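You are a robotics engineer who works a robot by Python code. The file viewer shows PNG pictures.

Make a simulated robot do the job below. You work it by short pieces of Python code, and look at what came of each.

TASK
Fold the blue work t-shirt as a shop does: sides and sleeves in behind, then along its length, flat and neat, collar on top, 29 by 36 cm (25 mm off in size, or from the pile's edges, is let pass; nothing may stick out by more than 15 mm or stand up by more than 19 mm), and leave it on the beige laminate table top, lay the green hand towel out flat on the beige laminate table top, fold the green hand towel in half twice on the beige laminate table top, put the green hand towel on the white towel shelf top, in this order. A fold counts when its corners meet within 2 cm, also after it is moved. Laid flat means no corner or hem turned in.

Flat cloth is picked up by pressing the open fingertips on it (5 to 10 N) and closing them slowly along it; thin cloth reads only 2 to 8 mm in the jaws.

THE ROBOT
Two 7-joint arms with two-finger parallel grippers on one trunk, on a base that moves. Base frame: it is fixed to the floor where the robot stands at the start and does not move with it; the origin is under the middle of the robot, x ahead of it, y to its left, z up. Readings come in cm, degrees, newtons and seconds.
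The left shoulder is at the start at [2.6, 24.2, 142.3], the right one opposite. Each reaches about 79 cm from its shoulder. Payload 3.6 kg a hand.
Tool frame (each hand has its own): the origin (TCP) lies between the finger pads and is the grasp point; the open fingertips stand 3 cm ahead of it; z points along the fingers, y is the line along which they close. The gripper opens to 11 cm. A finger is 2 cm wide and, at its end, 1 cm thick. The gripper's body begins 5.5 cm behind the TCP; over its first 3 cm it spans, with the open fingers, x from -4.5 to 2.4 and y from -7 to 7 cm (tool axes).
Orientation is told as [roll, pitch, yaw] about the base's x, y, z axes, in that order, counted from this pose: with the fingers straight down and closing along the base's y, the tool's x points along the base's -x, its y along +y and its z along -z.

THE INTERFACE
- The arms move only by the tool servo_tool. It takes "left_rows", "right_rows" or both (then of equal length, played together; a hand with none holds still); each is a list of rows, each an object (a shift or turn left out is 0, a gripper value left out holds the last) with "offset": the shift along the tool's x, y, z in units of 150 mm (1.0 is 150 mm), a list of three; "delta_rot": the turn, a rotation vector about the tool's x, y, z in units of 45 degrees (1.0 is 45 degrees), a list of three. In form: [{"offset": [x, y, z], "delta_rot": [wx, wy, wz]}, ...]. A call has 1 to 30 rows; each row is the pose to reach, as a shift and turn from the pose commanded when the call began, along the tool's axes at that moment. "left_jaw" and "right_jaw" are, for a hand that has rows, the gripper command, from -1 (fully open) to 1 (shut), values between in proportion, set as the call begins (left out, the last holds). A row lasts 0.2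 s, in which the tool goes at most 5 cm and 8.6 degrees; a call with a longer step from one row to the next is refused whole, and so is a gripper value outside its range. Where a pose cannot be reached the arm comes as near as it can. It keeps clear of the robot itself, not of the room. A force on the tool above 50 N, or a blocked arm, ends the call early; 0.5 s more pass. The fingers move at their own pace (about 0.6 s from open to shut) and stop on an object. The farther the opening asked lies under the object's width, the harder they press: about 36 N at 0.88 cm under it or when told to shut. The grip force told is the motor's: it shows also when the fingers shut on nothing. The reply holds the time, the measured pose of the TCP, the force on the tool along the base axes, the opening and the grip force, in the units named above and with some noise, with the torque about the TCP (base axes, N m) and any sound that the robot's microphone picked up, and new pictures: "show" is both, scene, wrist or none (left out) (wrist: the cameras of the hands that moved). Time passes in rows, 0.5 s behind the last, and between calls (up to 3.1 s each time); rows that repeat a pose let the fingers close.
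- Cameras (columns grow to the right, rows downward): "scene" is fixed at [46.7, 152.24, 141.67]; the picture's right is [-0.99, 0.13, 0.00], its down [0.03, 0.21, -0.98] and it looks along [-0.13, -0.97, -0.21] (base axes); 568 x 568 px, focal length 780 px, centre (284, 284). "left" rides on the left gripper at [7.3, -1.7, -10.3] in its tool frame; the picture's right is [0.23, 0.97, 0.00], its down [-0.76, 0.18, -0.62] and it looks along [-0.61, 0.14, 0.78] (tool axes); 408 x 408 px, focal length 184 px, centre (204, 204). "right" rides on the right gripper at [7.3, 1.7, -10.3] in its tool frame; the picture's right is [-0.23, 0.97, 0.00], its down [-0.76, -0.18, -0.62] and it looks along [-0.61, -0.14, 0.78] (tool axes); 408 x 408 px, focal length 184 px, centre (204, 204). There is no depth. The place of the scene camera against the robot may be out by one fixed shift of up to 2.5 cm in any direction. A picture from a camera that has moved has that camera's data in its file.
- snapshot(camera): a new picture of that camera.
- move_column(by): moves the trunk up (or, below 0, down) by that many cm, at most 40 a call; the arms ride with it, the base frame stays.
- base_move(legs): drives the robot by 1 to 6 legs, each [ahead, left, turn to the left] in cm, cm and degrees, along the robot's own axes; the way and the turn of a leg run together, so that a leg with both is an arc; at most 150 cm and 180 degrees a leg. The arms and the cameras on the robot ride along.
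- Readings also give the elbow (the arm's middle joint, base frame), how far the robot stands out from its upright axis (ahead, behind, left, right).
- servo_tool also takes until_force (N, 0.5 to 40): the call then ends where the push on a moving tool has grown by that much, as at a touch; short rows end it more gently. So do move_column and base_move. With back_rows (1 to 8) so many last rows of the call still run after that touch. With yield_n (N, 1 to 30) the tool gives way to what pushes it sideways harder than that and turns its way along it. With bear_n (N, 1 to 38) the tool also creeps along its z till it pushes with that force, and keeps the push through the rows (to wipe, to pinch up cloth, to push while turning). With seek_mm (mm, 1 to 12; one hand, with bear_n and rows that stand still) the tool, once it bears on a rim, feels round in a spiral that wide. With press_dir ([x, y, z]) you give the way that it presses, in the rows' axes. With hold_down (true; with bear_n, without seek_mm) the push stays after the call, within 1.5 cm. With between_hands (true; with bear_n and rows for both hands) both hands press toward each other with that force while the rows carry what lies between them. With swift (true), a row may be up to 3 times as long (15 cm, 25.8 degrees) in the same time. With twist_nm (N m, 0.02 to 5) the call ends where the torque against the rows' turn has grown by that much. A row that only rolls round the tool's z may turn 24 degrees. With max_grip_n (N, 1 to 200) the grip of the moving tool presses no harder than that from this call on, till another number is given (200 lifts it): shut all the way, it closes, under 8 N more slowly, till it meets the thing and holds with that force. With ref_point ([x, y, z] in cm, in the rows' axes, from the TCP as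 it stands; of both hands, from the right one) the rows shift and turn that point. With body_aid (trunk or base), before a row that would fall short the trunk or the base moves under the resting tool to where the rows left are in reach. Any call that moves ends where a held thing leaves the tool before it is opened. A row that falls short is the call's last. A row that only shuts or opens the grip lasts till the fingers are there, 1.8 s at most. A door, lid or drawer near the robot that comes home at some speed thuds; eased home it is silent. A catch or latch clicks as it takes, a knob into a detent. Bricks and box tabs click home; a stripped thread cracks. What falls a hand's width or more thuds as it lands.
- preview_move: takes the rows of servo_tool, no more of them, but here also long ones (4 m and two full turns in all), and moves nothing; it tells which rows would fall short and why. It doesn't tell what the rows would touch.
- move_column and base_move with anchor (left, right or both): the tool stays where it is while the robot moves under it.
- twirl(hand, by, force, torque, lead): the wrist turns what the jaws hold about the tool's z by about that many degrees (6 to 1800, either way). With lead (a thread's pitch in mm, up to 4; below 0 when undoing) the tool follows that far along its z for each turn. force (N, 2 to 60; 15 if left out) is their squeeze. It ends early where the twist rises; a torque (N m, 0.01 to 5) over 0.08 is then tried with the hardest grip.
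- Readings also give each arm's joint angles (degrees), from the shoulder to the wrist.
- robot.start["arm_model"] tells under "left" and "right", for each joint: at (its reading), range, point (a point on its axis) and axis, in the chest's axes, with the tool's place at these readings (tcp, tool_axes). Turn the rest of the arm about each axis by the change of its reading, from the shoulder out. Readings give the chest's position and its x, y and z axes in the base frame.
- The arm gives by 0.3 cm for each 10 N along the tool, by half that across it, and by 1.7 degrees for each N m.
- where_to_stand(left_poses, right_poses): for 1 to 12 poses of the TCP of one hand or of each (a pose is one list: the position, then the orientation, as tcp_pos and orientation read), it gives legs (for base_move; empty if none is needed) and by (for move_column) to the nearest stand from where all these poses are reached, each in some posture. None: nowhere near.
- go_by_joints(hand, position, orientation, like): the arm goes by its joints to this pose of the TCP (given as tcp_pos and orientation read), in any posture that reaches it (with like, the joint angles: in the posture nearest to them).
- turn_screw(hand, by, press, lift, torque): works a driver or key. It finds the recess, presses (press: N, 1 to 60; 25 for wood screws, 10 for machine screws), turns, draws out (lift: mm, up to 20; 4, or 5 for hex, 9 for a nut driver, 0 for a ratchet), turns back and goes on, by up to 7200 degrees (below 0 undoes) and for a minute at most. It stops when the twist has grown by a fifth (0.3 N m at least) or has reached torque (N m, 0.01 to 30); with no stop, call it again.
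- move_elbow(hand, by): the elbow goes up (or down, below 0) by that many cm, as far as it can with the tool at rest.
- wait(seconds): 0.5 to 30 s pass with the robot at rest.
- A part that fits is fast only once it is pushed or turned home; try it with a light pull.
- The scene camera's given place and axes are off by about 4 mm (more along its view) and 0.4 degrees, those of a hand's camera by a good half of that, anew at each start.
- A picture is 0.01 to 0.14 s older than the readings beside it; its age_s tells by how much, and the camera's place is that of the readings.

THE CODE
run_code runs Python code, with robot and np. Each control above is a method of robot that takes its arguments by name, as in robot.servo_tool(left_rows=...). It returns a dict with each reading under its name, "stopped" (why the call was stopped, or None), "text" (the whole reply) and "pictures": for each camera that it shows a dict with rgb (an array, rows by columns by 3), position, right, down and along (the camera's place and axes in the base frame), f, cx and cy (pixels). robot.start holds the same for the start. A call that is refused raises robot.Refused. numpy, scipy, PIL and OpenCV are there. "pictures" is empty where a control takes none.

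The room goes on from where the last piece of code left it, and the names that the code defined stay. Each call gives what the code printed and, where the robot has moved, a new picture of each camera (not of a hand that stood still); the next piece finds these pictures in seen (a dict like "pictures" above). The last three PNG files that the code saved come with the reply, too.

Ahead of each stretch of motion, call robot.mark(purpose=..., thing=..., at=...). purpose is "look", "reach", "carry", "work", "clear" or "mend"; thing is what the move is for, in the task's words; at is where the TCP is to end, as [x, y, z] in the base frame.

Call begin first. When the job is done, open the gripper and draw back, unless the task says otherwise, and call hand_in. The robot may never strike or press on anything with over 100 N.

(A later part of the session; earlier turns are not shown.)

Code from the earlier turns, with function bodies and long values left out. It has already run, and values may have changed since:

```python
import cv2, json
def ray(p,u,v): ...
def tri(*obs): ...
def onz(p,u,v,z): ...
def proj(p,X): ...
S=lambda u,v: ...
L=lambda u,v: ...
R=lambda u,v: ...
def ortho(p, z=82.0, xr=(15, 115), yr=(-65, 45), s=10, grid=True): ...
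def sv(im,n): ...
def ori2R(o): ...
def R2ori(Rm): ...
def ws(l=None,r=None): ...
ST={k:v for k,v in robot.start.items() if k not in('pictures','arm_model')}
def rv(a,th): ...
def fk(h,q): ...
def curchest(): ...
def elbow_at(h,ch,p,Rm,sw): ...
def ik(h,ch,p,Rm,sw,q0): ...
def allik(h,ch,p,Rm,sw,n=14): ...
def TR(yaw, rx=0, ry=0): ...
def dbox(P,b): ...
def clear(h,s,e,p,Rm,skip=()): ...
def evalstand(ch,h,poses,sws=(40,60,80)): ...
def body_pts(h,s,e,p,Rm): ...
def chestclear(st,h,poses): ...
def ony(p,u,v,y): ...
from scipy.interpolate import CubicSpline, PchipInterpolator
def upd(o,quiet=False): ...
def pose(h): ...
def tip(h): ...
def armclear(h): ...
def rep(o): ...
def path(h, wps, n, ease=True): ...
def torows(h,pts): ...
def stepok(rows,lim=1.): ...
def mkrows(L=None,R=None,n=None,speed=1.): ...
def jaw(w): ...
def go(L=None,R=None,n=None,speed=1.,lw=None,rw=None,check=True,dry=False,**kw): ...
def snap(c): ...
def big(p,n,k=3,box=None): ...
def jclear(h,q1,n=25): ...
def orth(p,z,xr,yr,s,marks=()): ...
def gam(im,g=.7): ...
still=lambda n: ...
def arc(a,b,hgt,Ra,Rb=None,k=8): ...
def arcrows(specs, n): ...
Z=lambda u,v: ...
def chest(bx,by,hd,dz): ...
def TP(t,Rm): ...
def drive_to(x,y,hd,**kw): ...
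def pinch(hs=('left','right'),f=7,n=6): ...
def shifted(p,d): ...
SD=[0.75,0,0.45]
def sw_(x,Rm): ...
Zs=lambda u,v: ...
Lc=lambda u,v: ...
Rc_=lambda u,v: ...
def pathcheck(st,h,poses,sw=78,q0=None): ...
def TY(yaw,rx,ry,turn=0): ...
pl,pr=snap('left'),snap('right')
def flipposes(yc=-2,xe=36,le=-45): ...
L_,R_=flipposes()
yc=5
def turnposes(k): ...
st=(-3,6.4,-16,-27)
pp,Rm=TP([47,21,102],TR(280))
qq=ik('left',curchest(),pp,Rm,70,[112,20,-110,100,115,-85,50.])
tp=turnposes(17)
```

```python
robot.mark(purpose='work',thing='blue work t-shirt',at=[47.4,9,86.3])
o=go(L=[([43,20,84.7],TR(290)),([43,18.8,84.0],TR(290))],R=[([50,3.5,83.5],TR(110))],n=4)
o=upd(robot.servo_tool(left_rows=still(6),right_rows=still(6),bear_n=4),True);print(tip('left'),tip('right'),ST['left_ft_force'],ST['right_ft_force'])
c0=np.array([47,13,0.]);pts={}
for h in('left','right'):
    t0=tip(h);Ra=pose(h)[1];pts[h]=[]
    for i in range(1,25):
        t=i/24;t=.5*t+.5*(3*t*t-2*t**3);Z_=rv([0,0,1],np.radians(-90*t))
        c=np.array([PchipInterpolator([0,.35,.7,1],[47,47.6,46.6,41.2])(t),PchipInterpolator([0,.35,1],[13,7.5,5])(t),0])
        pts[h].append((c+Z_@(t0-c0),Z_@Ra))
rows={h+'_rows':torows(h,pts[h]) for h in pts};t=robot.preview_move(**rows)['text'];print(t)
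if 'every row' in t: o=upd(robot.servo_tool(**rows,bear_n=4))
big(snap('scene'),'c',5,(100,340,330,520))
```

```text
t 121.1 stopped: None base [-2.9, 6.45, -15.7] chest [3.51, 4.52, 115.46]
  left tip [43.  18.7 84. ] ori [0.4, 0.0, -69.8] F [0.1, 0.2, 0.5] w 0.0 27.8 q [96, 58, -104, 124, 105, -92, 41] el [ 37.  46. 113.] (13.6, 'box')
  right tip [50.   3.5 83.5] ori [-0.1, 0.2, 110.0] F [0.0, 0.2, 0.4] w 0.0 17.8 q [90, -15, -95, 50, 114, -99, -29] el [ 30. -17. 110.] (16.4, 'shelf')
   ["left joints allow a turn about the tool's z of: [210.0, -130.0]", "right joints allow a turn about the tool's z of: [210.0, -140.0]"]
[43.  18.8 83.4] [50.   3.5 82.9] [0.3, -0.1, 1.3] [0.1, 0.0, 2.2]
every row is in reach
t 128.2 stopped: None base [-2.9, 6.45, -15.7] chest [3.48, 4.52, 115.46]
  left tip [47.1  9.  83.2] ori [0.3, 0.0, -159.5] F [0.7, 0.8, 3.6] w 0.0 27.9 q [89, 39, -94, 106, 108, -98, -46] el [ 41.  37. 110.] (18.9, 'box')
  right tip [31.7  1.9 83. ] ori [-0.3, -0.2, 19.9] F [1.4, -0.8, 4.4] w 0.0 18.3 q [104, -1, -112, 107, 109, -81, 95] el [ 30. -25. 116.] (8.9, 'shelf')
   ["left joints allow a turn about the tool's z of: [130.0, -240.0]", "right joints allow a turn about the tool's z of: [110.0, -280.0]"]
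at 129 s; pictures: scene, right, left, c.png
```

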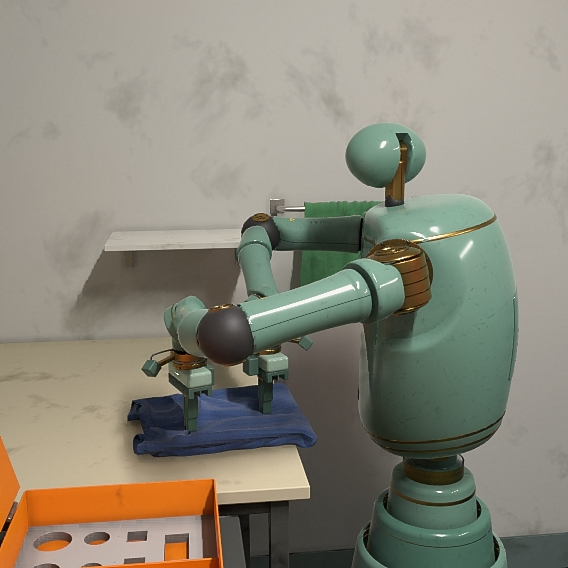

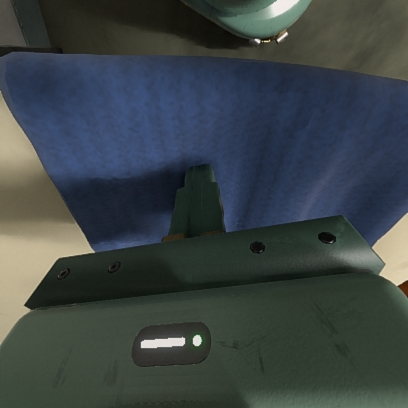

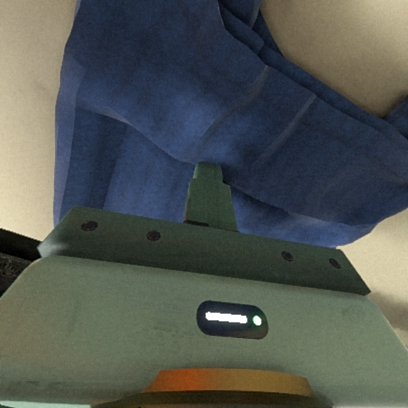

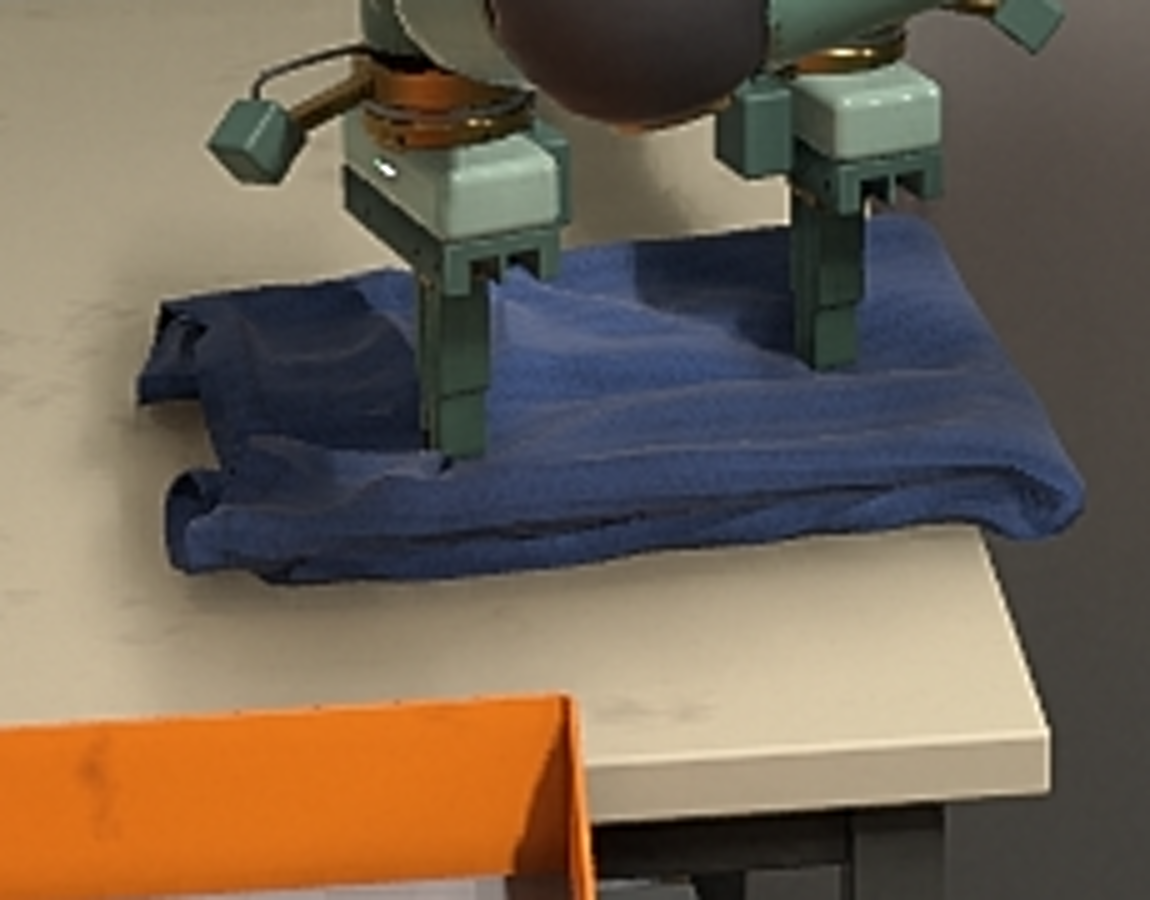

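```python
Q=rv([0,0,1],np.radians(-15.7));b0=np.array([-2.9,6.45,0])
robot.mark(purpose='reach',thing='blue work t-shirt',at=[24,15,83.5])
tl,tr=tip('left'),tip('right')
o=go(L=[(tl+[0,0,4],pose('left')[1]),(b0+Q@np.array([48,10,93.]),Q@TR(270,0,-52))],R=[(tr+[0,0,4],pose('right')[1]),(b0+Q@np.array([48,-10,93.]),Q@TR(90,0,-52))])
o=drive_to(-27,5,0)
pl,pr,ps=snap('left'),snap('right'),snap('scene')
big(pl,'a',2.5);big(pr,'b',2.5)
```

```text
t 132.2 stopped: None base [-2.9, 6.45, -15.7] chest [3.39, 4.55, 115.79]
  left tip [45.9  3.1 92.9] ori [51.8, -0.3, -106.0] F [-0.2, 0.1, 0.2] w 0.0 28.2 q [85, 33, -97, 137, 64, -125, 54] el [ 42.  34. 108.] (17.8, 'box')
  right tip [ 40.6 -16.1  92.7] ori [-51.7, 0.0, 74.3] F [0.0, -0.2, 0.2] w 0.0 18.0 q [121, 17, -131, 136, 64, -100, 75] el [ 25. -34. 125.] (7.9, 'shelf')
   ["left joints allow a turn about the tool's z of: [260.0, -200.0]", "right joints allow a turn about the tool's z of: [200.0, -260.0]"]
t 134.2 stopped: None base [-26.85, 4.76, 0.0] chest [-20.49, 4.93, 115.78]
  left tip [20.9 15.  92.9] ori [51.8, -0.3, -90.4] F [-0.2, 0.2, 0.2] w 0.0 27.7 q [85, 33, -97, 137, 64, -125, 54] el [  8.  44. 108.] (35.1, 'box')
  right tip [21.  -5.  92.8] ori [-51.8, 0.0, 89.9] F [-0.2, 0.2, 0.3] w 0.0 18.0 q [121, 17, -131, 136, 64, -100, 75] el [ 11. -26. 125.] (19.4, 'rail')
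at 134 s; pictures: scene, right, left, a.png, b.png
```

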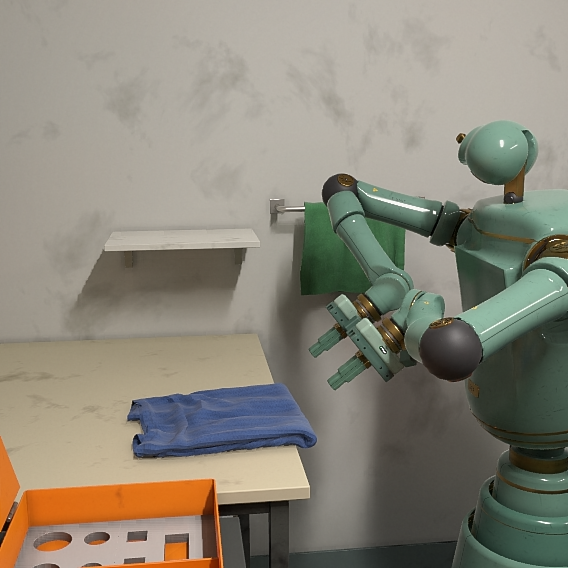

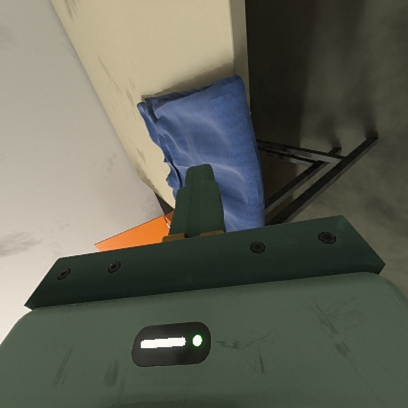

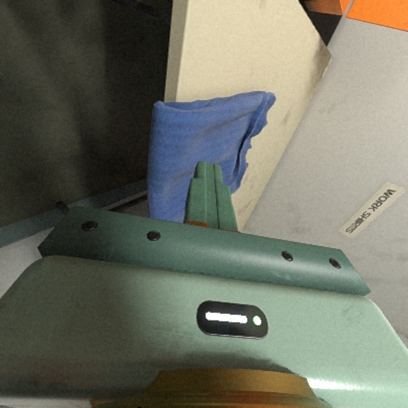

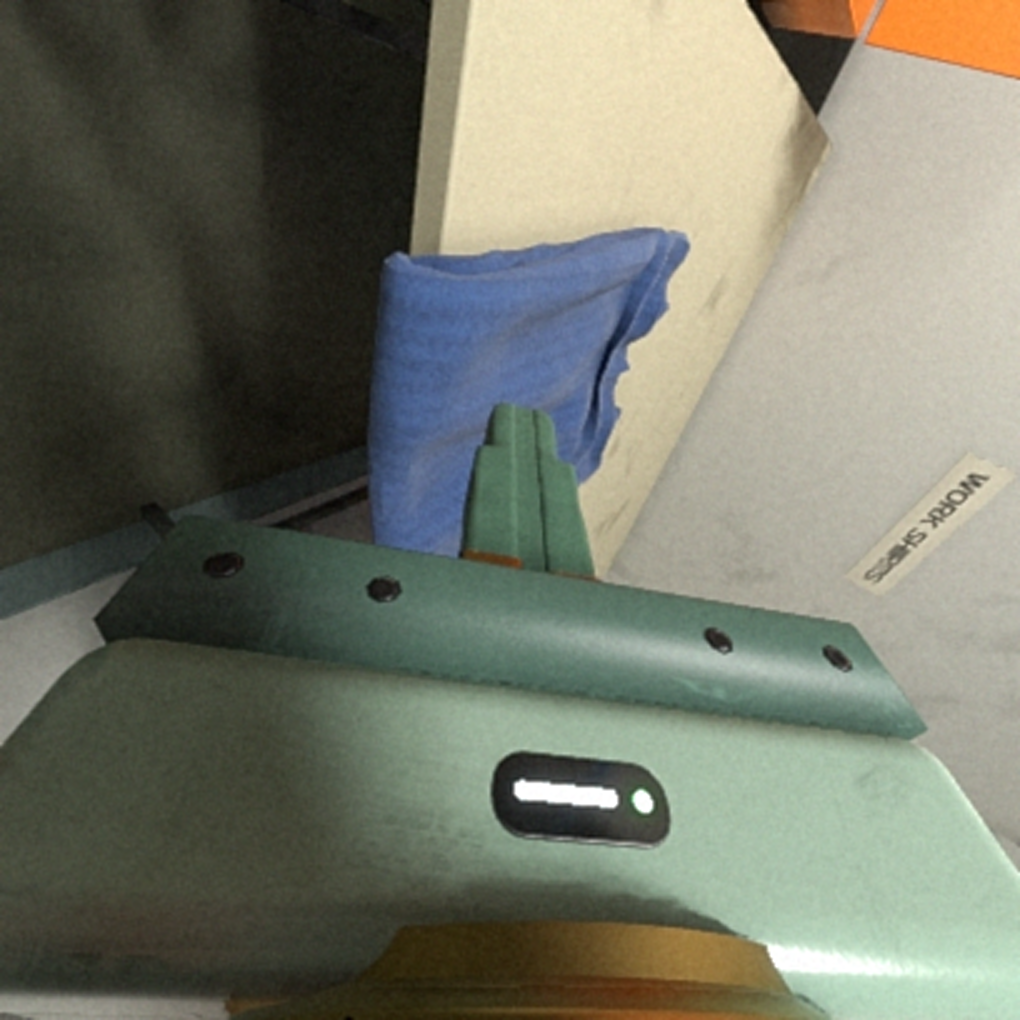

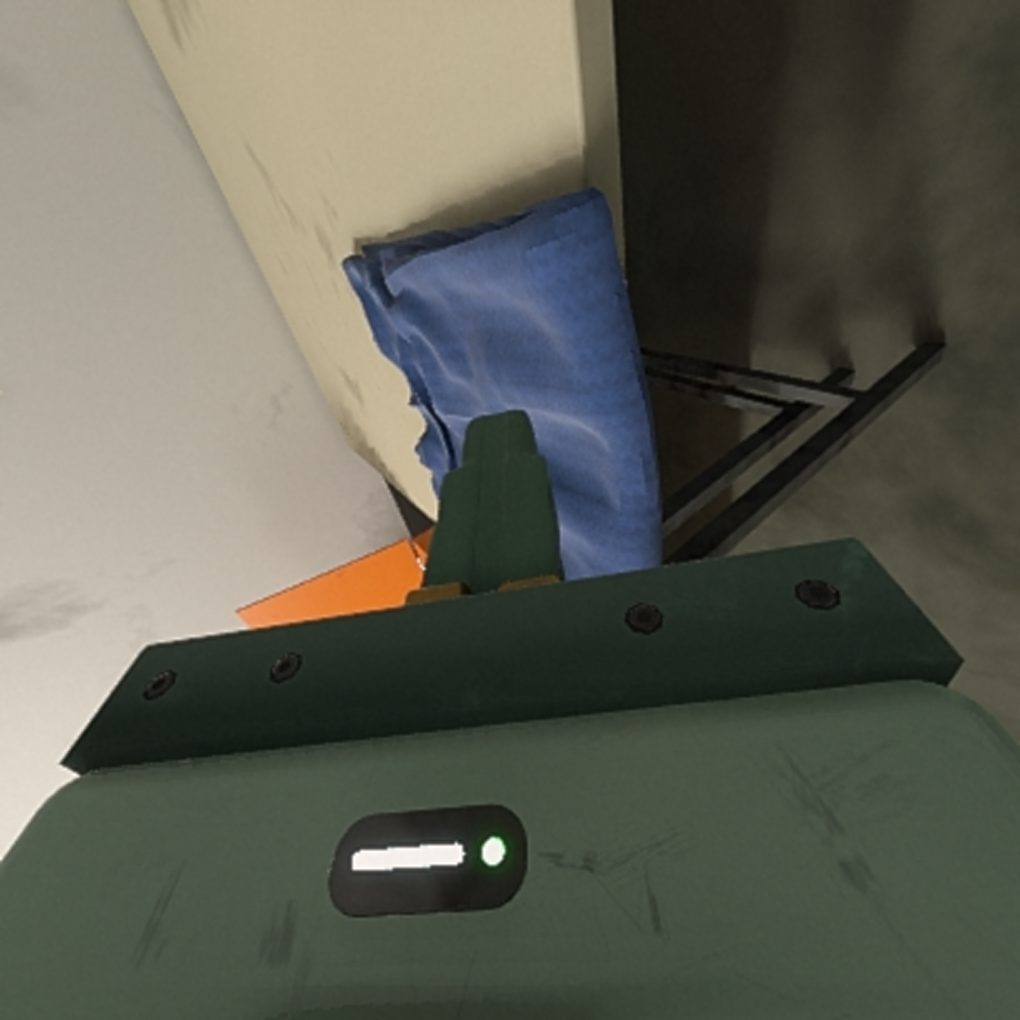

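```python
pS=shifted(ps,SD)
print('edge L',onz(pl,441/2.5,250/2.5,82),onz(pl,468/2.5,20/2.5,82),'edge R',onz(pr,582/2.5,150/2.5,82),onz(pr,574/2.5,10/2.5,82))
print('corner L',tri((pl,392/2.5,256/2.5),(pS,316,440)),'corner R',tri((pr,598/2.5,190/2.5),(pS,284,385)))
print(ony(pS,317,440,19),ony(pS,306,448,19),ony(pS,303,430,19))
GL=TR(270,0,-72);GR=TR(90,0,-72)
go(L=[([19.5,14.5,86],TR(270,0,-65)),([22,14.5,83.8],GL),([26.2,14.5,82.7],GL)],R=[([19.5,-4.5,86],TR(90,0,-65)),([22,-4.5,83.8],GR),([26.2,-4.5,82.7],GR)],dry=True)
```

```text
edge L [28.2 17.4 82. ] [28.1 25.4 82. ] edge R [ 27.1 -11.3  82. ] [ 26.7 -15.4  82. ]
corner L (array([23.9, 17.6, 83.4]), [0.08, 0.08]) corner R (array([ 25.6, -10.3,  83.9]), [0.79, 0.79])
[23.9 19.  83.9] [25.9 19.  82.4] [26.5 19.  86. ]
PREVIEW: 4 every row is in reach
at 134 s; pictures: scene
```

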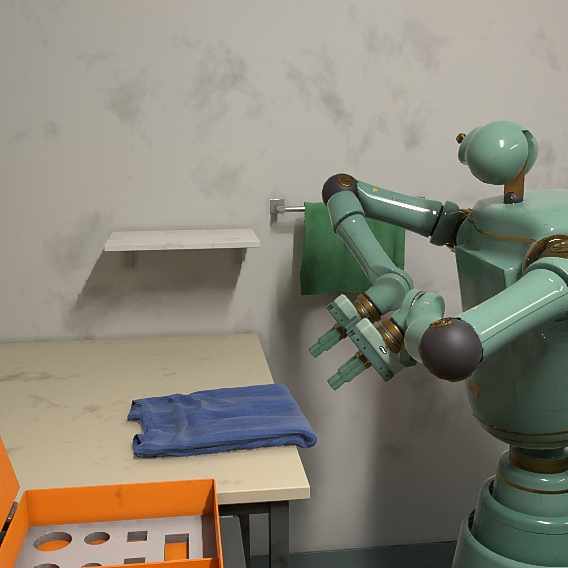

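```python
robot.mark(purpose='reach',thing='blue work t-shirt',at=[24.3,13.8,84.1])
o=go(L=[([20.3,13.8,87],TR(270,0,-66)),([22.5,13.8,84.3],GL),([27.2,13.8,83.2],GL)],R=[([20.3,-5.8,87],TR(90,0,-66)),([22.2,-5.8,84.3],GR),([26.8,-5.8,83.2],GR)],n=10,lw=7,rw=7)
big(snap('left'),'a',4,(80,40,330,260));big(snap('right'),'b',4,(80,40,330,260));big(snap('scene'),'c',6,(230,350,400,490))
```

```text
t 136.7 stopped: None base [-26.86, 4.76, 0.0] chest [-20.41, 4.93, 115.77]
  left tip [27.3 13.8 83.2] ori [71.9, 0.1, -89.9] F [-0.2, 0.4, 0.5] w 6.97 0.0 q [80, 23, -120, 111, 24, -113, 65] el [  9.  39. 104.] (28.9, 'box')
  right tip [26.8 -5.8 83.2] ori [-71.9, -0.1, 89.8] F [0.0, 0.1, 0.2] w 7.02 0.0 q [86, 23, -127, 114, 27, -114, 71] el [ 10. -29. 106.] (15.6, 'shelf')
   ["left joints allow a turn about the tool's z of: [260.0, -210.0]", "right joints allow a turn about the tool's z of: [210.0, -260.0]"]
at 137 s; pictures: scene, right, left, a.png, b.png, c.png
```

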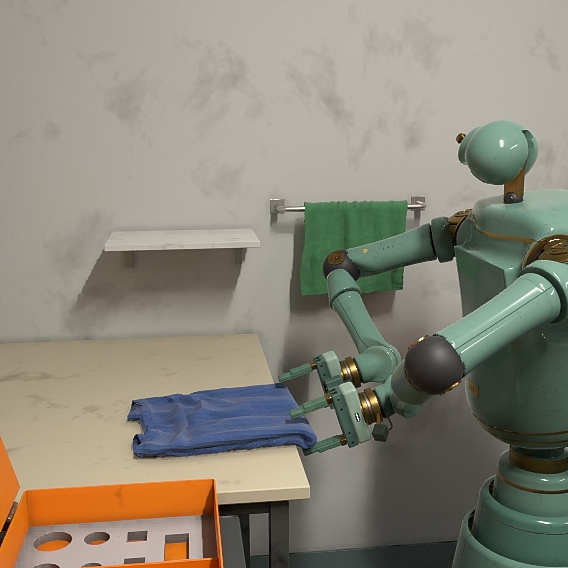

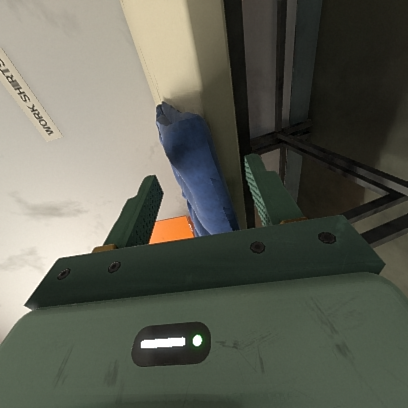

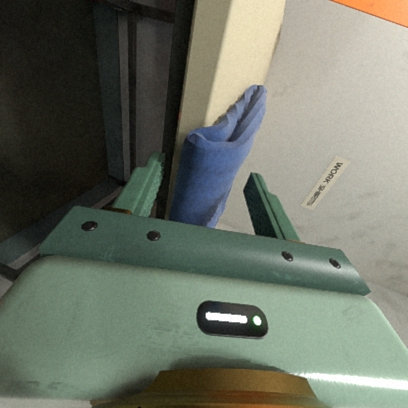

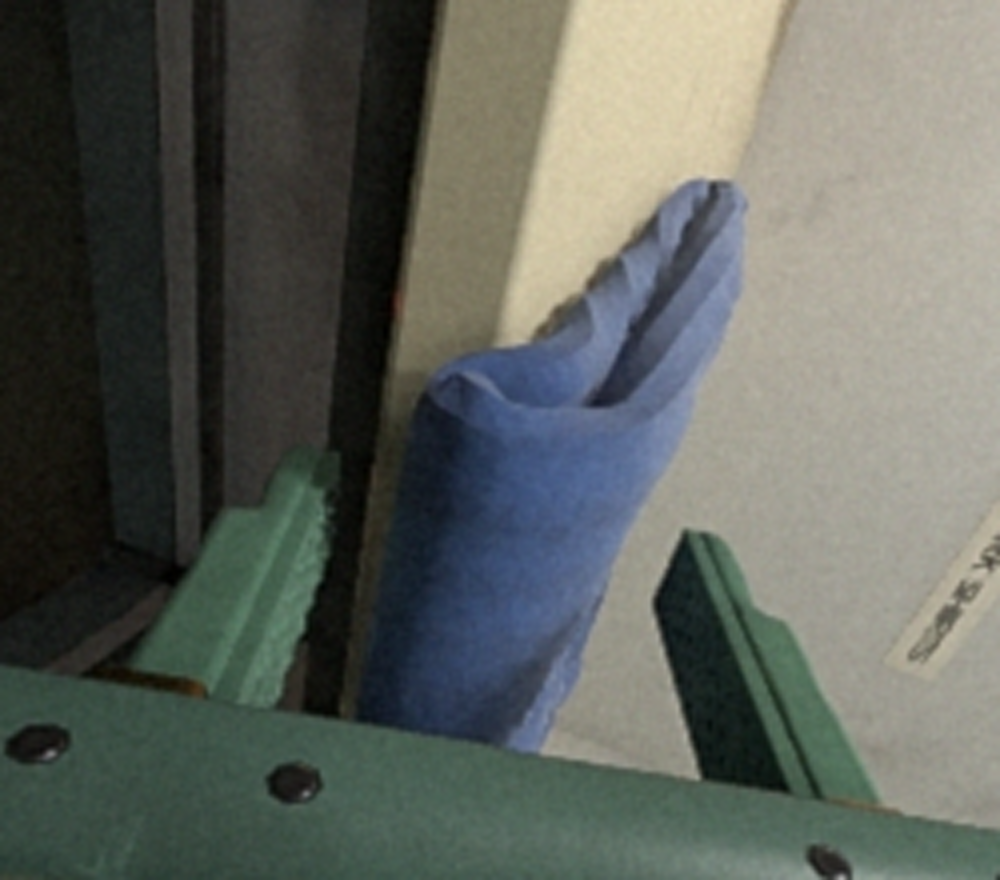

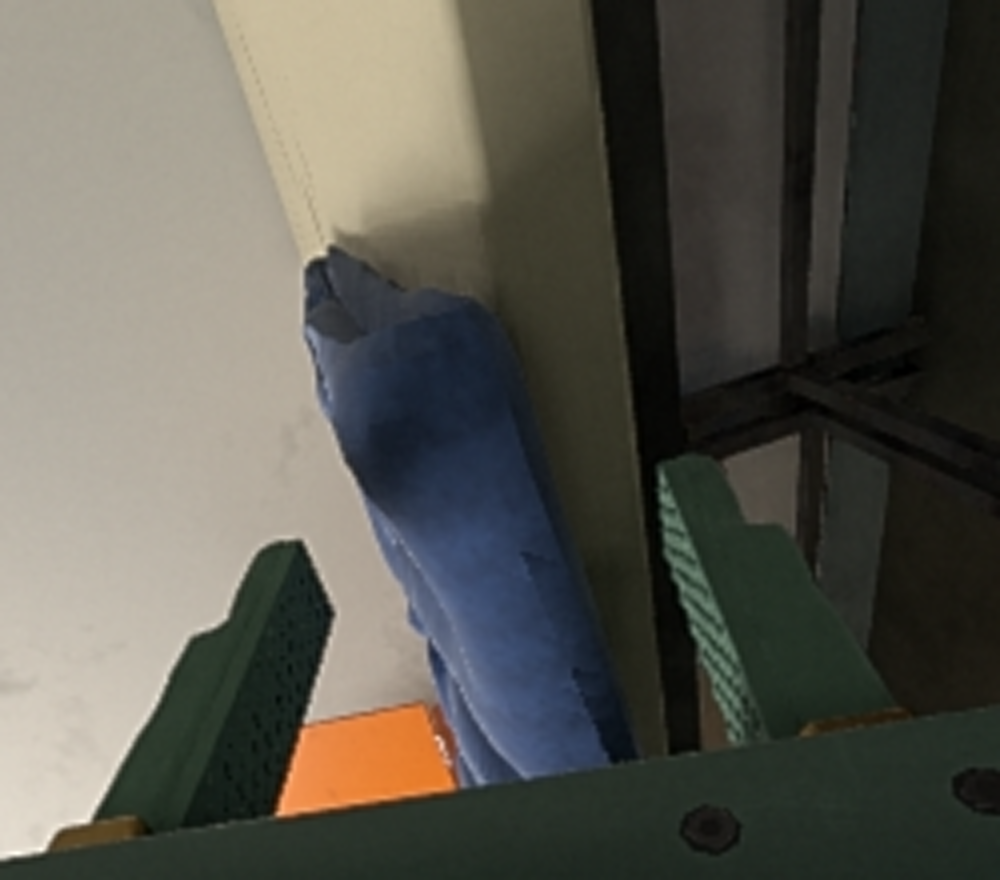

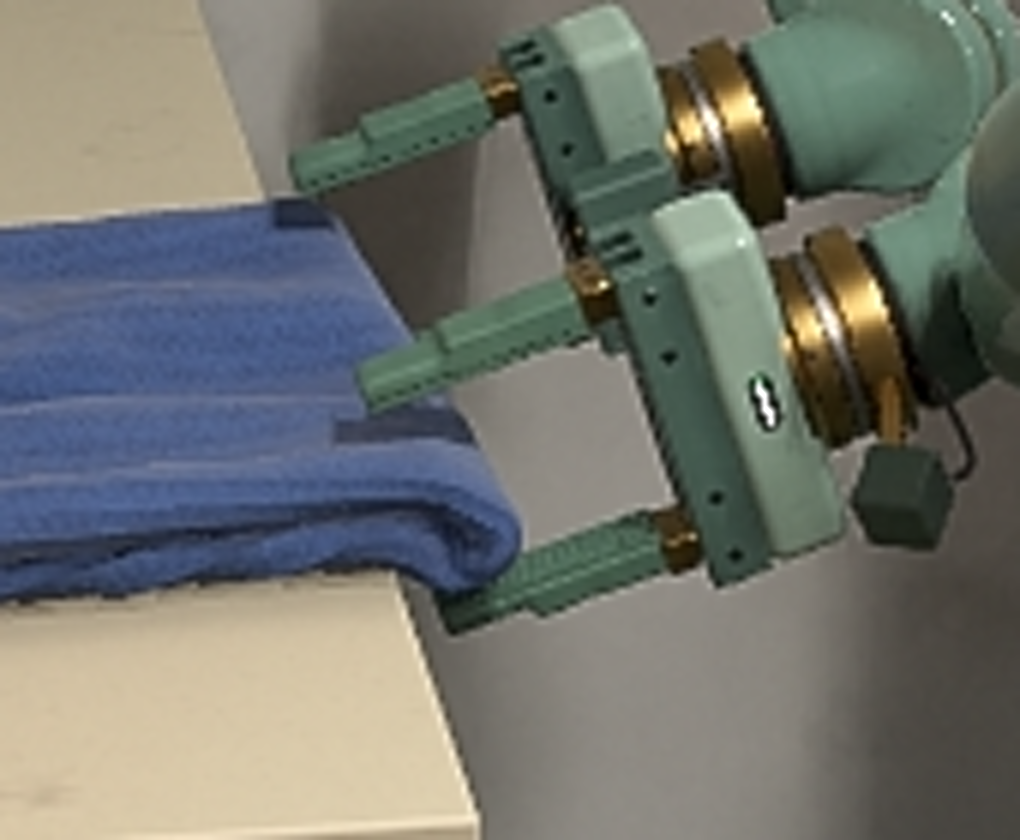

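```python
o=go(L=[([27.4,13.8,83.2],GL)],R=[([27.3,-5.8,83.2],GR)],n=2,check=False)
o=upd(robot.servo_tool(left_rows=still(4),right_rows=still(4),left_jaw=1,right_jaw=1,max_grip_n=22))
big(snap('left'),'a',4,(80,40,330,260));big(snap('right'),'b',4,(80,40,330,260))
def lift_(y,yaw): return [([28,y,87],TR(yaw,0,-68)),([31,y,97],TR(yaw,0,-52)),([33,y,109],TR(yaw,0,-35)),([33,y,119.5],TR(yaw,0,-22))]
go(L=lift_(13.8,270),R=lift_(-5.8,90),speed=.6,dry=True)
for st in[(2,5,0,-26.6),(2,9,0,-26.6),(3,12,0,-26.6)]:
  for yc in(4,):
    f=lambda y,yaw:[TP([33,y,119.5],TR(yaw,0,-10)),TP([38,y,112],TR(yaw,0,-5)),TP([48,y,101],TR(yaw,0,0)),TP([57,y,92],TR(yaw,0,3)),TP([64,y,85],TR(yaw,0,5))]
    print(st,pathcheck(st,'left',f(yc+9.8,270)),'\n   ',pathcheck(st,'right',f(yc-9.8,90)))
```

```text
t 137.6 stopped: None base [-26.86, 4.76, 0.0] chest [-20.4, 4.94, 115.8]
  left tip [27.3 13.8 83.2] ori [71.9, 0.1, -89.9] F [0.1, 0.2, 0.4] w 6.97 0.1 q [80, 23, -120, 111, 24, -113, 65] el [  9.  39. 104.] (28.8, 'box')
  right tip [27.3 -5.8 83.2] ori [-71.9, -0.1, 90.3] F [-0.2, 0.3, 0.3] w 7.02 0.0 q [85, 24, -126, 113, 25, -111, 70] el [  9. -30. 106.] (15.6, 'rail')
   ["left joints allow a turn about the tool's z of: [260.0, -210.0]", "right joints allow a turn about the tool's z of: [210.0, -260.0]"]
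t 141.0 stopped: None base [-26.86, 4.76, 0.0] chest [-20.41, 4.93, 115.8]
  left tip [27.4 13.9 83.2] ori [72.0, 0.0, -89.9] F [0.2, 0.1, 0.3] w 0.78 23.5 q [80, 23, -120, 111, 24, -112, 65] el [  9.  39. 104.] (28.7, 'box')
  right tip [27.4 -5.8 83.2] ori [-71.9, -0.1, 90.3] F [0.0, 0.5, 0.6] w 0.73 25.7 q [85, 24, -126, 113, 25, -111, 69] el [  9. -30. 106.] (15.5, 'rail')
   ["left joints allow a turn about the tool's z of: [260.0, -210.0]", "right joints allow a turn about the tool's z of: [210.0, -260.0]"]
PREVIEW: 17 every row is in reach
(2, 5, 0, -26.6) [(36, 'j5:0', 'b38', 'c8'), (35, 'j5:7', 'l36', 'c13'), (42, 'j5:26', 'l26', 'c24'), (50, 'j5:33', 'l18', 'c33'), (58, 'j2:26', 'l13', 'c40')] 
    [(35, 'j5:0', 's13', 'c8'), (35, 'j5:6', 's11', 'c13'), (41, 'j5:26', 's8', 'c24'), (50, 'j5:33', 's7', 'c33'), (58, 'j2:30', 's13', 'c40')]
(2, 9, 0, -26.6) [(37, 'j5:0', 'l38', 'c8'), (37, 'j5:8', 'l35', 'c13'), (43, 'j5:26', 'l26', 'c24'), (52, 'j5:32', 'l18', 'c33'), (60, 'j2:17', 'l13', 'c40')] 
    [(33, 'j5:0', 's15', 'c8'), (33, 'j5:6', 's12', 'c13'), (40, 'j5:26', 's9', 'c24'), (49, 'j5:34', 's8', 'c33'), (57, 'j5:34', 's14', 'c40')]
(3, 12, 0, -26.6) [(39, 'j5:0', 'l36', 'c8'), (38, 'j5:8', 'l33', 'c12'), (44, 'j5:25', 'l26', 'c22'), (52, 'j2:31', 'l18', 'c32'), (60, 'j2:13', 'l13', 'c40')] 
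    [(32, 'j5:0', 's15', 'c8'), (32, 'j5:4', 's13', 'c12'), (38, 'j5:26', 's9', 'c22'), (47, 'j5:34', 's8', 'c32'), (56, 'j5:35', 's13', 'c40')]
at 141 s; pictures: scene, right, left, a.png, b.png
```

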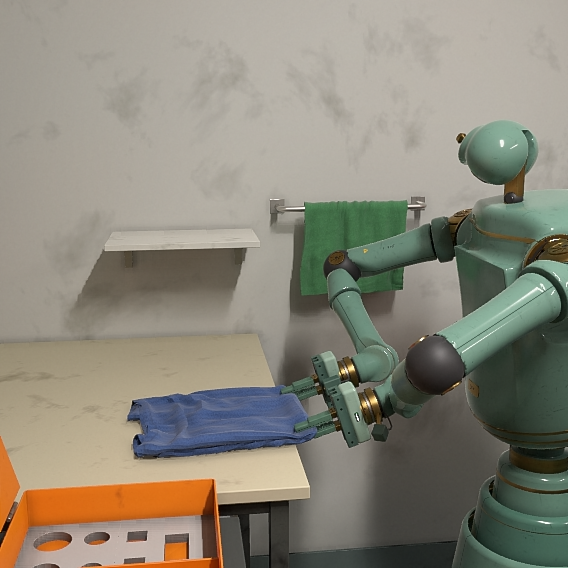

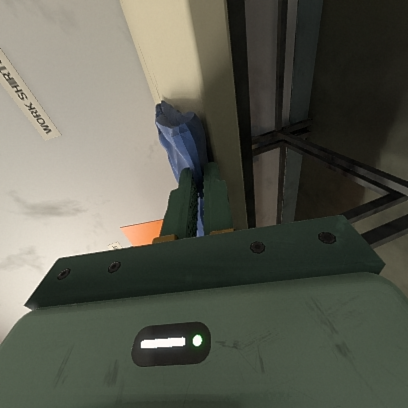

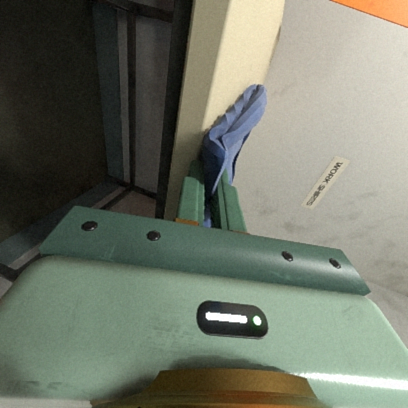

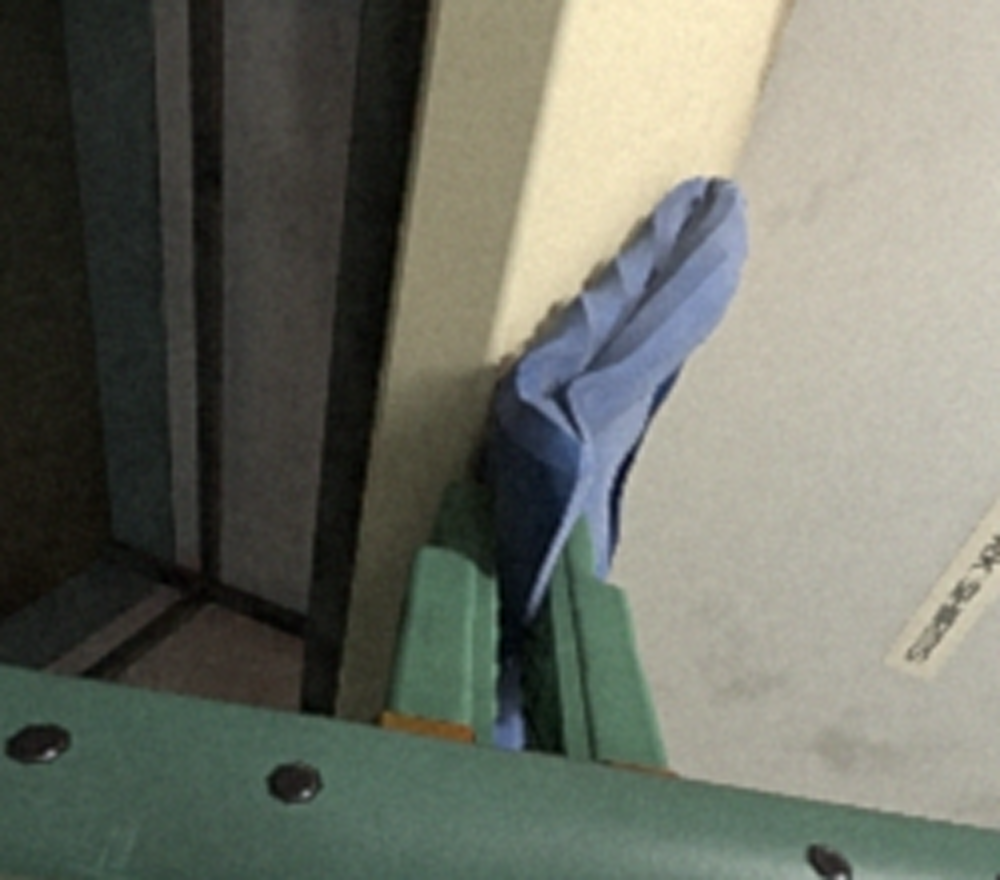

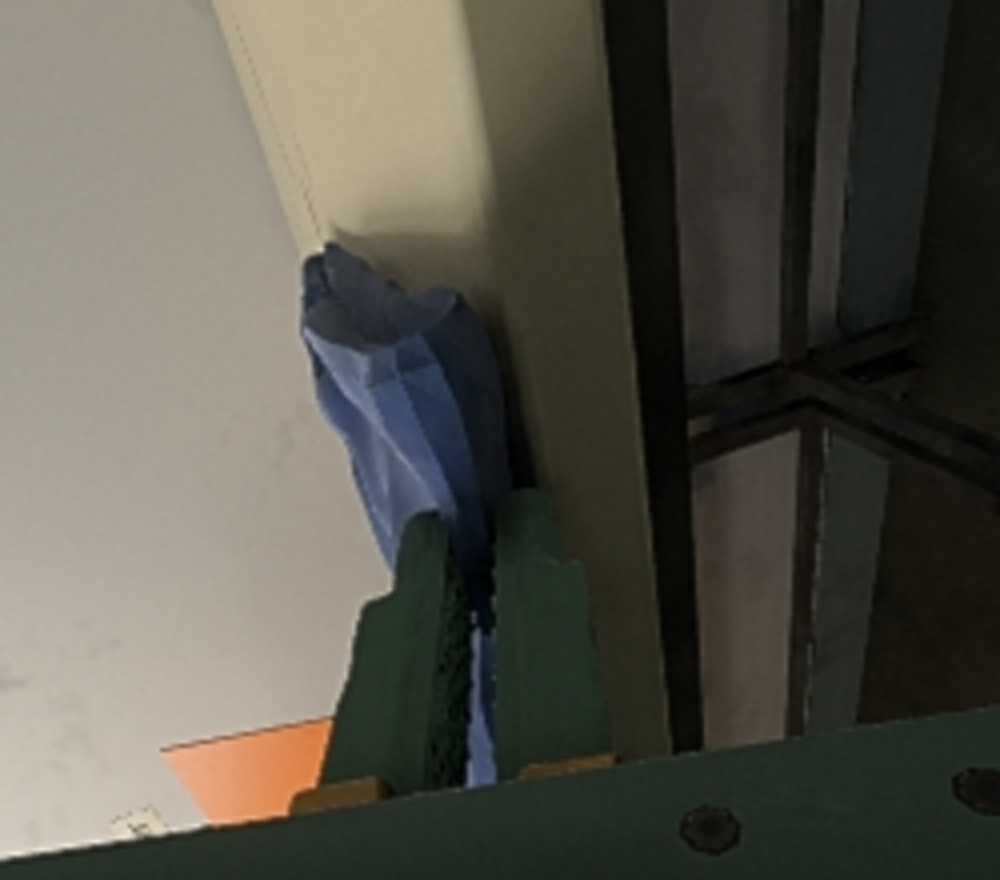

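```python
robot.mark(purpose='work',thing='blue work t-shirt',at=[32,13.8,122])
o=go(L=lift_(13.8,270),R=lift_(-5.8,90),speed=.6)
f=lambda y,yaw:[TP([33,y,119],TR(yaw,0,-8)),TP([37,y,113],TR(yaw,0,-5)),TP([48,y,101],TR(yaw,0,0)),TP([63.5,y,85],TR(yaw,0,3))]
for st in[(0,5,0,-26.6),(3,5,0,-20),(2,5,0,-22)]:
    for sw in(50,65,80,95): print(st,sw,pathcheck(st,'right',f(-5.8,90),sw))
big(snap('scene'),'c',4,(170,180,420,500))
```

```text
t 144.9 stopped: None base [-26.86, 4.76, 0.0] chest [-20.37, 4.93, 115.76]
  left tip [ 32.9  13.8 119.5] ori [22.3, -0.1, -90.4] F [-0.1, -0.4, -0.3] w 0.76 23.1 q [130, 18, -90, 73, 134, -115, 3] el [  8.  36. 131.] (45.3, 'lid')
  right tip [ 32.9  -5.7 119.5] ori [-22.0, 0.0, 90.1] F [-0.1, 0.6, -0.7] w 0.7 25.0 q [134, 20, -97, 74, 137, -109, -1] el [  7. -27. 132.] (21.1, 'rail')
   ["left joints allow a turn about the tool's z of: [200.0, -200.0]", "right joints allow a turn about the tool's z of: [200.0, -200.0]"]
(0, 5, 0, -26.6) 50 [(36, 'j5:0', 's19', 'c10'), (36, 'j5:4', 's18', 'c14'), (43, 'j5:17', 's15', 'c26'), (59, 'j5:12', 's16', 'c42')]
(0, 5, 0, -26.6) 65 [(36, 'j5:0', 's16', 'c10'), (36, 'j5:6', 's15', 'c14'), (43, 'j5:23', 's12', 'c26'), (59, 'j5:24', 's15', 'c42')]
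(0, 5, 0, -26.6) 80 [(36, 'j5:0', 's13', 'c10'), (36, 'j5:5', 's11', 'c14'), (43, 'j5:26', 's8', 'c26'), (59, 'j2:28', 's14', 'c42')]
(0, 5, 0, -26.6) 95 [(36, 'j5:0', 's11', 'c10'), (36, 'j5:0', 's8', 'c14'), (43, 'j5:25', 's3', 'c26'), (59, 'j2:28', 's14', 'c42')]
(3, 5, 0, -20) 50 [(31, 'j5:6', 's22', 'c6'), (32, 'j4:16', 's21', 'c11'), (41, 'j3:17', 's18', 'c22'), (59, 'j3:15', 's17', 'c39')]
(3, 5, 0, -20) 65 [(31, 'j5:7', 's19', 'c6'), (32, 'j4:16', 's18', 'c11'), (41, 'j3:31', 's15', 'c22'), (59, 'j2:25', 's16', 'c39')]
(3, 5, 0, -20) 80 [(31, 'j5:3', 's17', 'c6'), (32, 'j4:16', 's15', 'c11'), (41, 'j5:37', 's10', 'c22'), (59, 'j2:27', 's15', 'c39')]
(3, 5, 0, -20) 95 [(31, 'j5:0', 's14', 'c6'), (32, 'j5:11', 's11', 'c11'), (41, 'j5:37', 's5', 'c22'), (59, 'j2:27', 's15', 'c39')]
(2, 5, 0, -22) 50 [(32, 'j5:2', 's21', 'c7'), (33, 'j5:13', 's20', 'c12'), (42, 'j3:18', 's17', 'c24'), (59, 'j5:14', 's16', 'c40')]
(2, 5, 0, -22) 65 [(32, 'j5:3', 's19', 'c7'), (33, 'j5:15', 's17', 'c12'), (42, 'j5:31', 's14', 'c24'), (59, 'j2:25', 's16', 'c40')]
(2, 5, 0, -22) 80 [(32, 'j5:0', 's16', 'c7'), (33, 'j5:14', 's14', 'c12'), (42, 'j5:33', 's10', 'c24'), (59, 'j2:27', 's15', 'c40')]
(2, 5, 0, -22) 95 [(32, 'j5:0', 's13', 'c7'), (33, 'j5:7', 's10', 'c12'), (42, 'j5:33', 's5', 'c24'), (59, 'j2:27', 's15', 'c40')]
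at 146 s; pictures: scene, right, left, c.png
```

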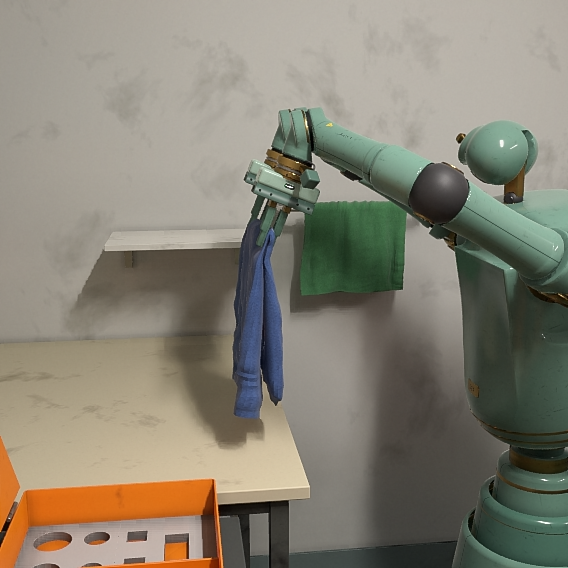

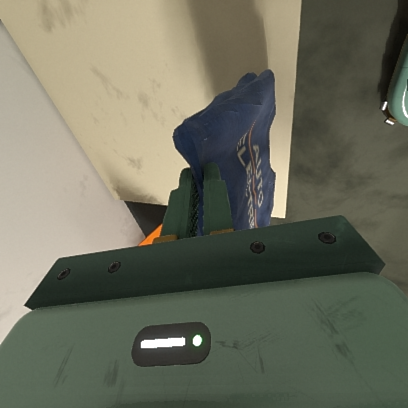

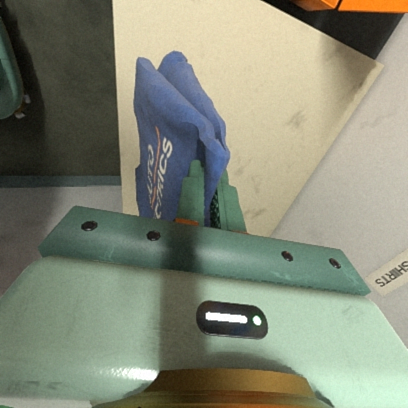

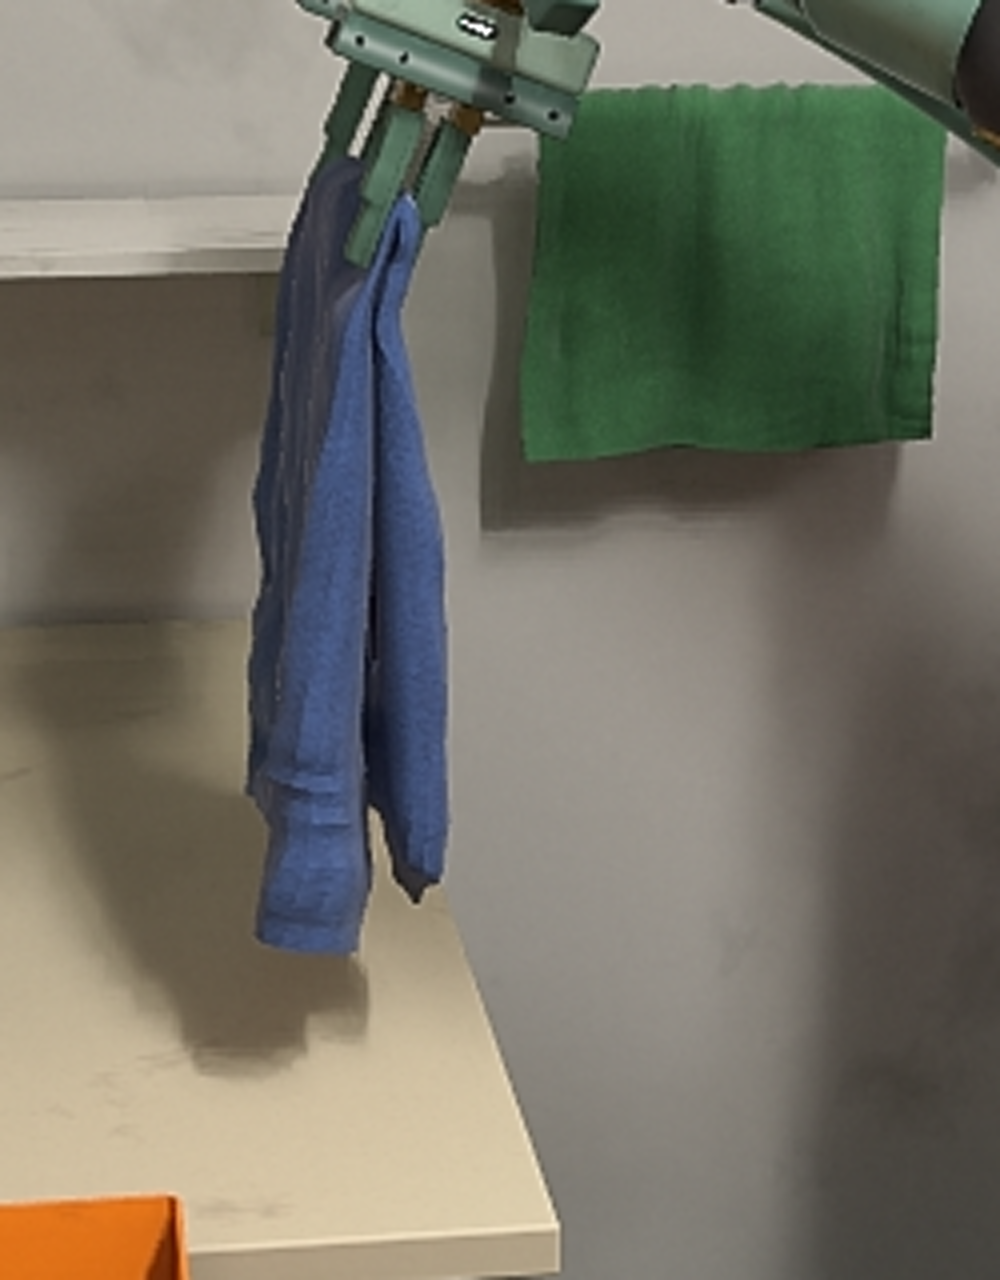

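```python
robot.mark(purpose='carry',thing='blue work t-shirt',at=[66,13.8,88])
def lay1(y,yaw): return [([33,y,116],TR(yaw,0,-18)),([35.8,y,112.8],TR(yaw,0,-16)),([40.5,y,109],TR(yaw,0,-18)),([45,y,104.5],TR(yaw,0,-20))]
o=go(L=lay1(13.8,270),R=lay1(-5.8,90),n=12)
big(snap('scene'),'c',4,(120,220,370,500))
```

```text
t 149.3 stopped: None base [-26.86, 4.76, 0.0] chest [-20.39, 4.92, 115.79]
  left tip [ 45.   13.8 104.4] ori [19.6, 0.3, -89.9] F [0.0, -0.4, -0.3] w 0.73 22.9 q [110, 2, -89, 36, 113, -99, -25] el [ 12.  27. 121.] (31.4, 'lid')
  right tip [ 44.9  -5.9 104.5] ori [-20.0, 0.2, 89.9] F [0.3, 1.0, -0.1] w 0.7 24.5 q [112, 6, -97, 40, 119, -95, -26] el [ 12. -20. 122.] (21.1, 'shelf')
   ["left joints allow a turn about the tool's z of: [150.0, -200.0]", "right joints allow a turn about the tool's z of: [210.0, -150.0]"]
at 150 s; pictures: scene, right, left, c.png
```

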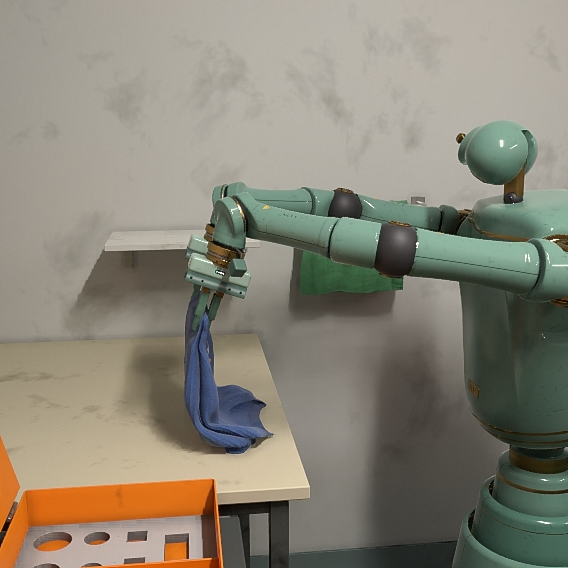

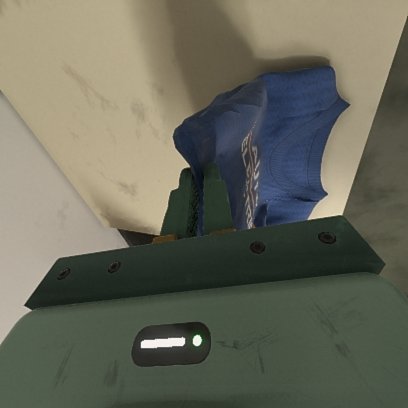

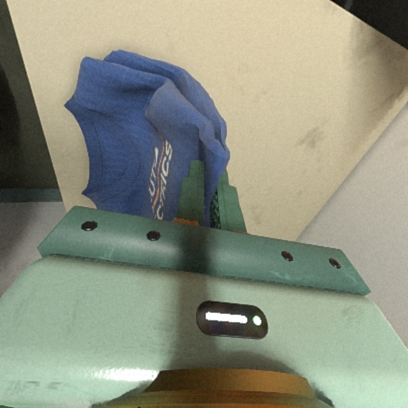

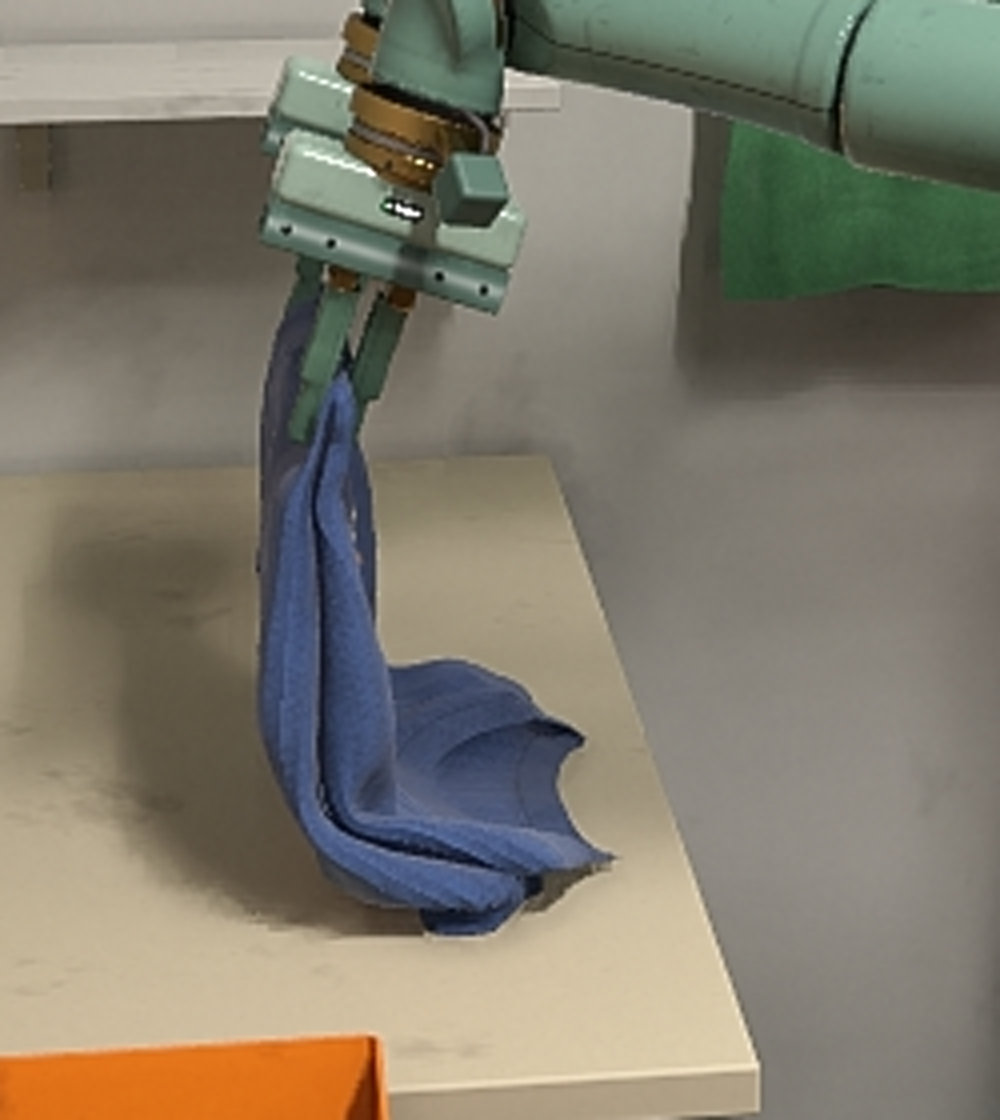

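```python
ps,pl,pr=snap('scene'),snap('left'),snap('right')
sv(gam(cv2.resize(ps['rgb'][380:465,175:285],None,fx=11,fy=11,interpolation=cv2.INTER_CUBIC),.6),'a')
sv(gam(cv2.resize(pl['rgb'][30:220,50:250],None,fx=5,fy=5,interpolation=cv2.INTER_CUBIC),.6),'b')
sv(gam(cv2.resize(pr['rgb'][50:240,160:360],None,fx=5,fy=5,interpolation=cv2.INTER_CUBIC),.6),'c')
```

```text
at 150 s; pictures: a.png, b.png, c.png
```

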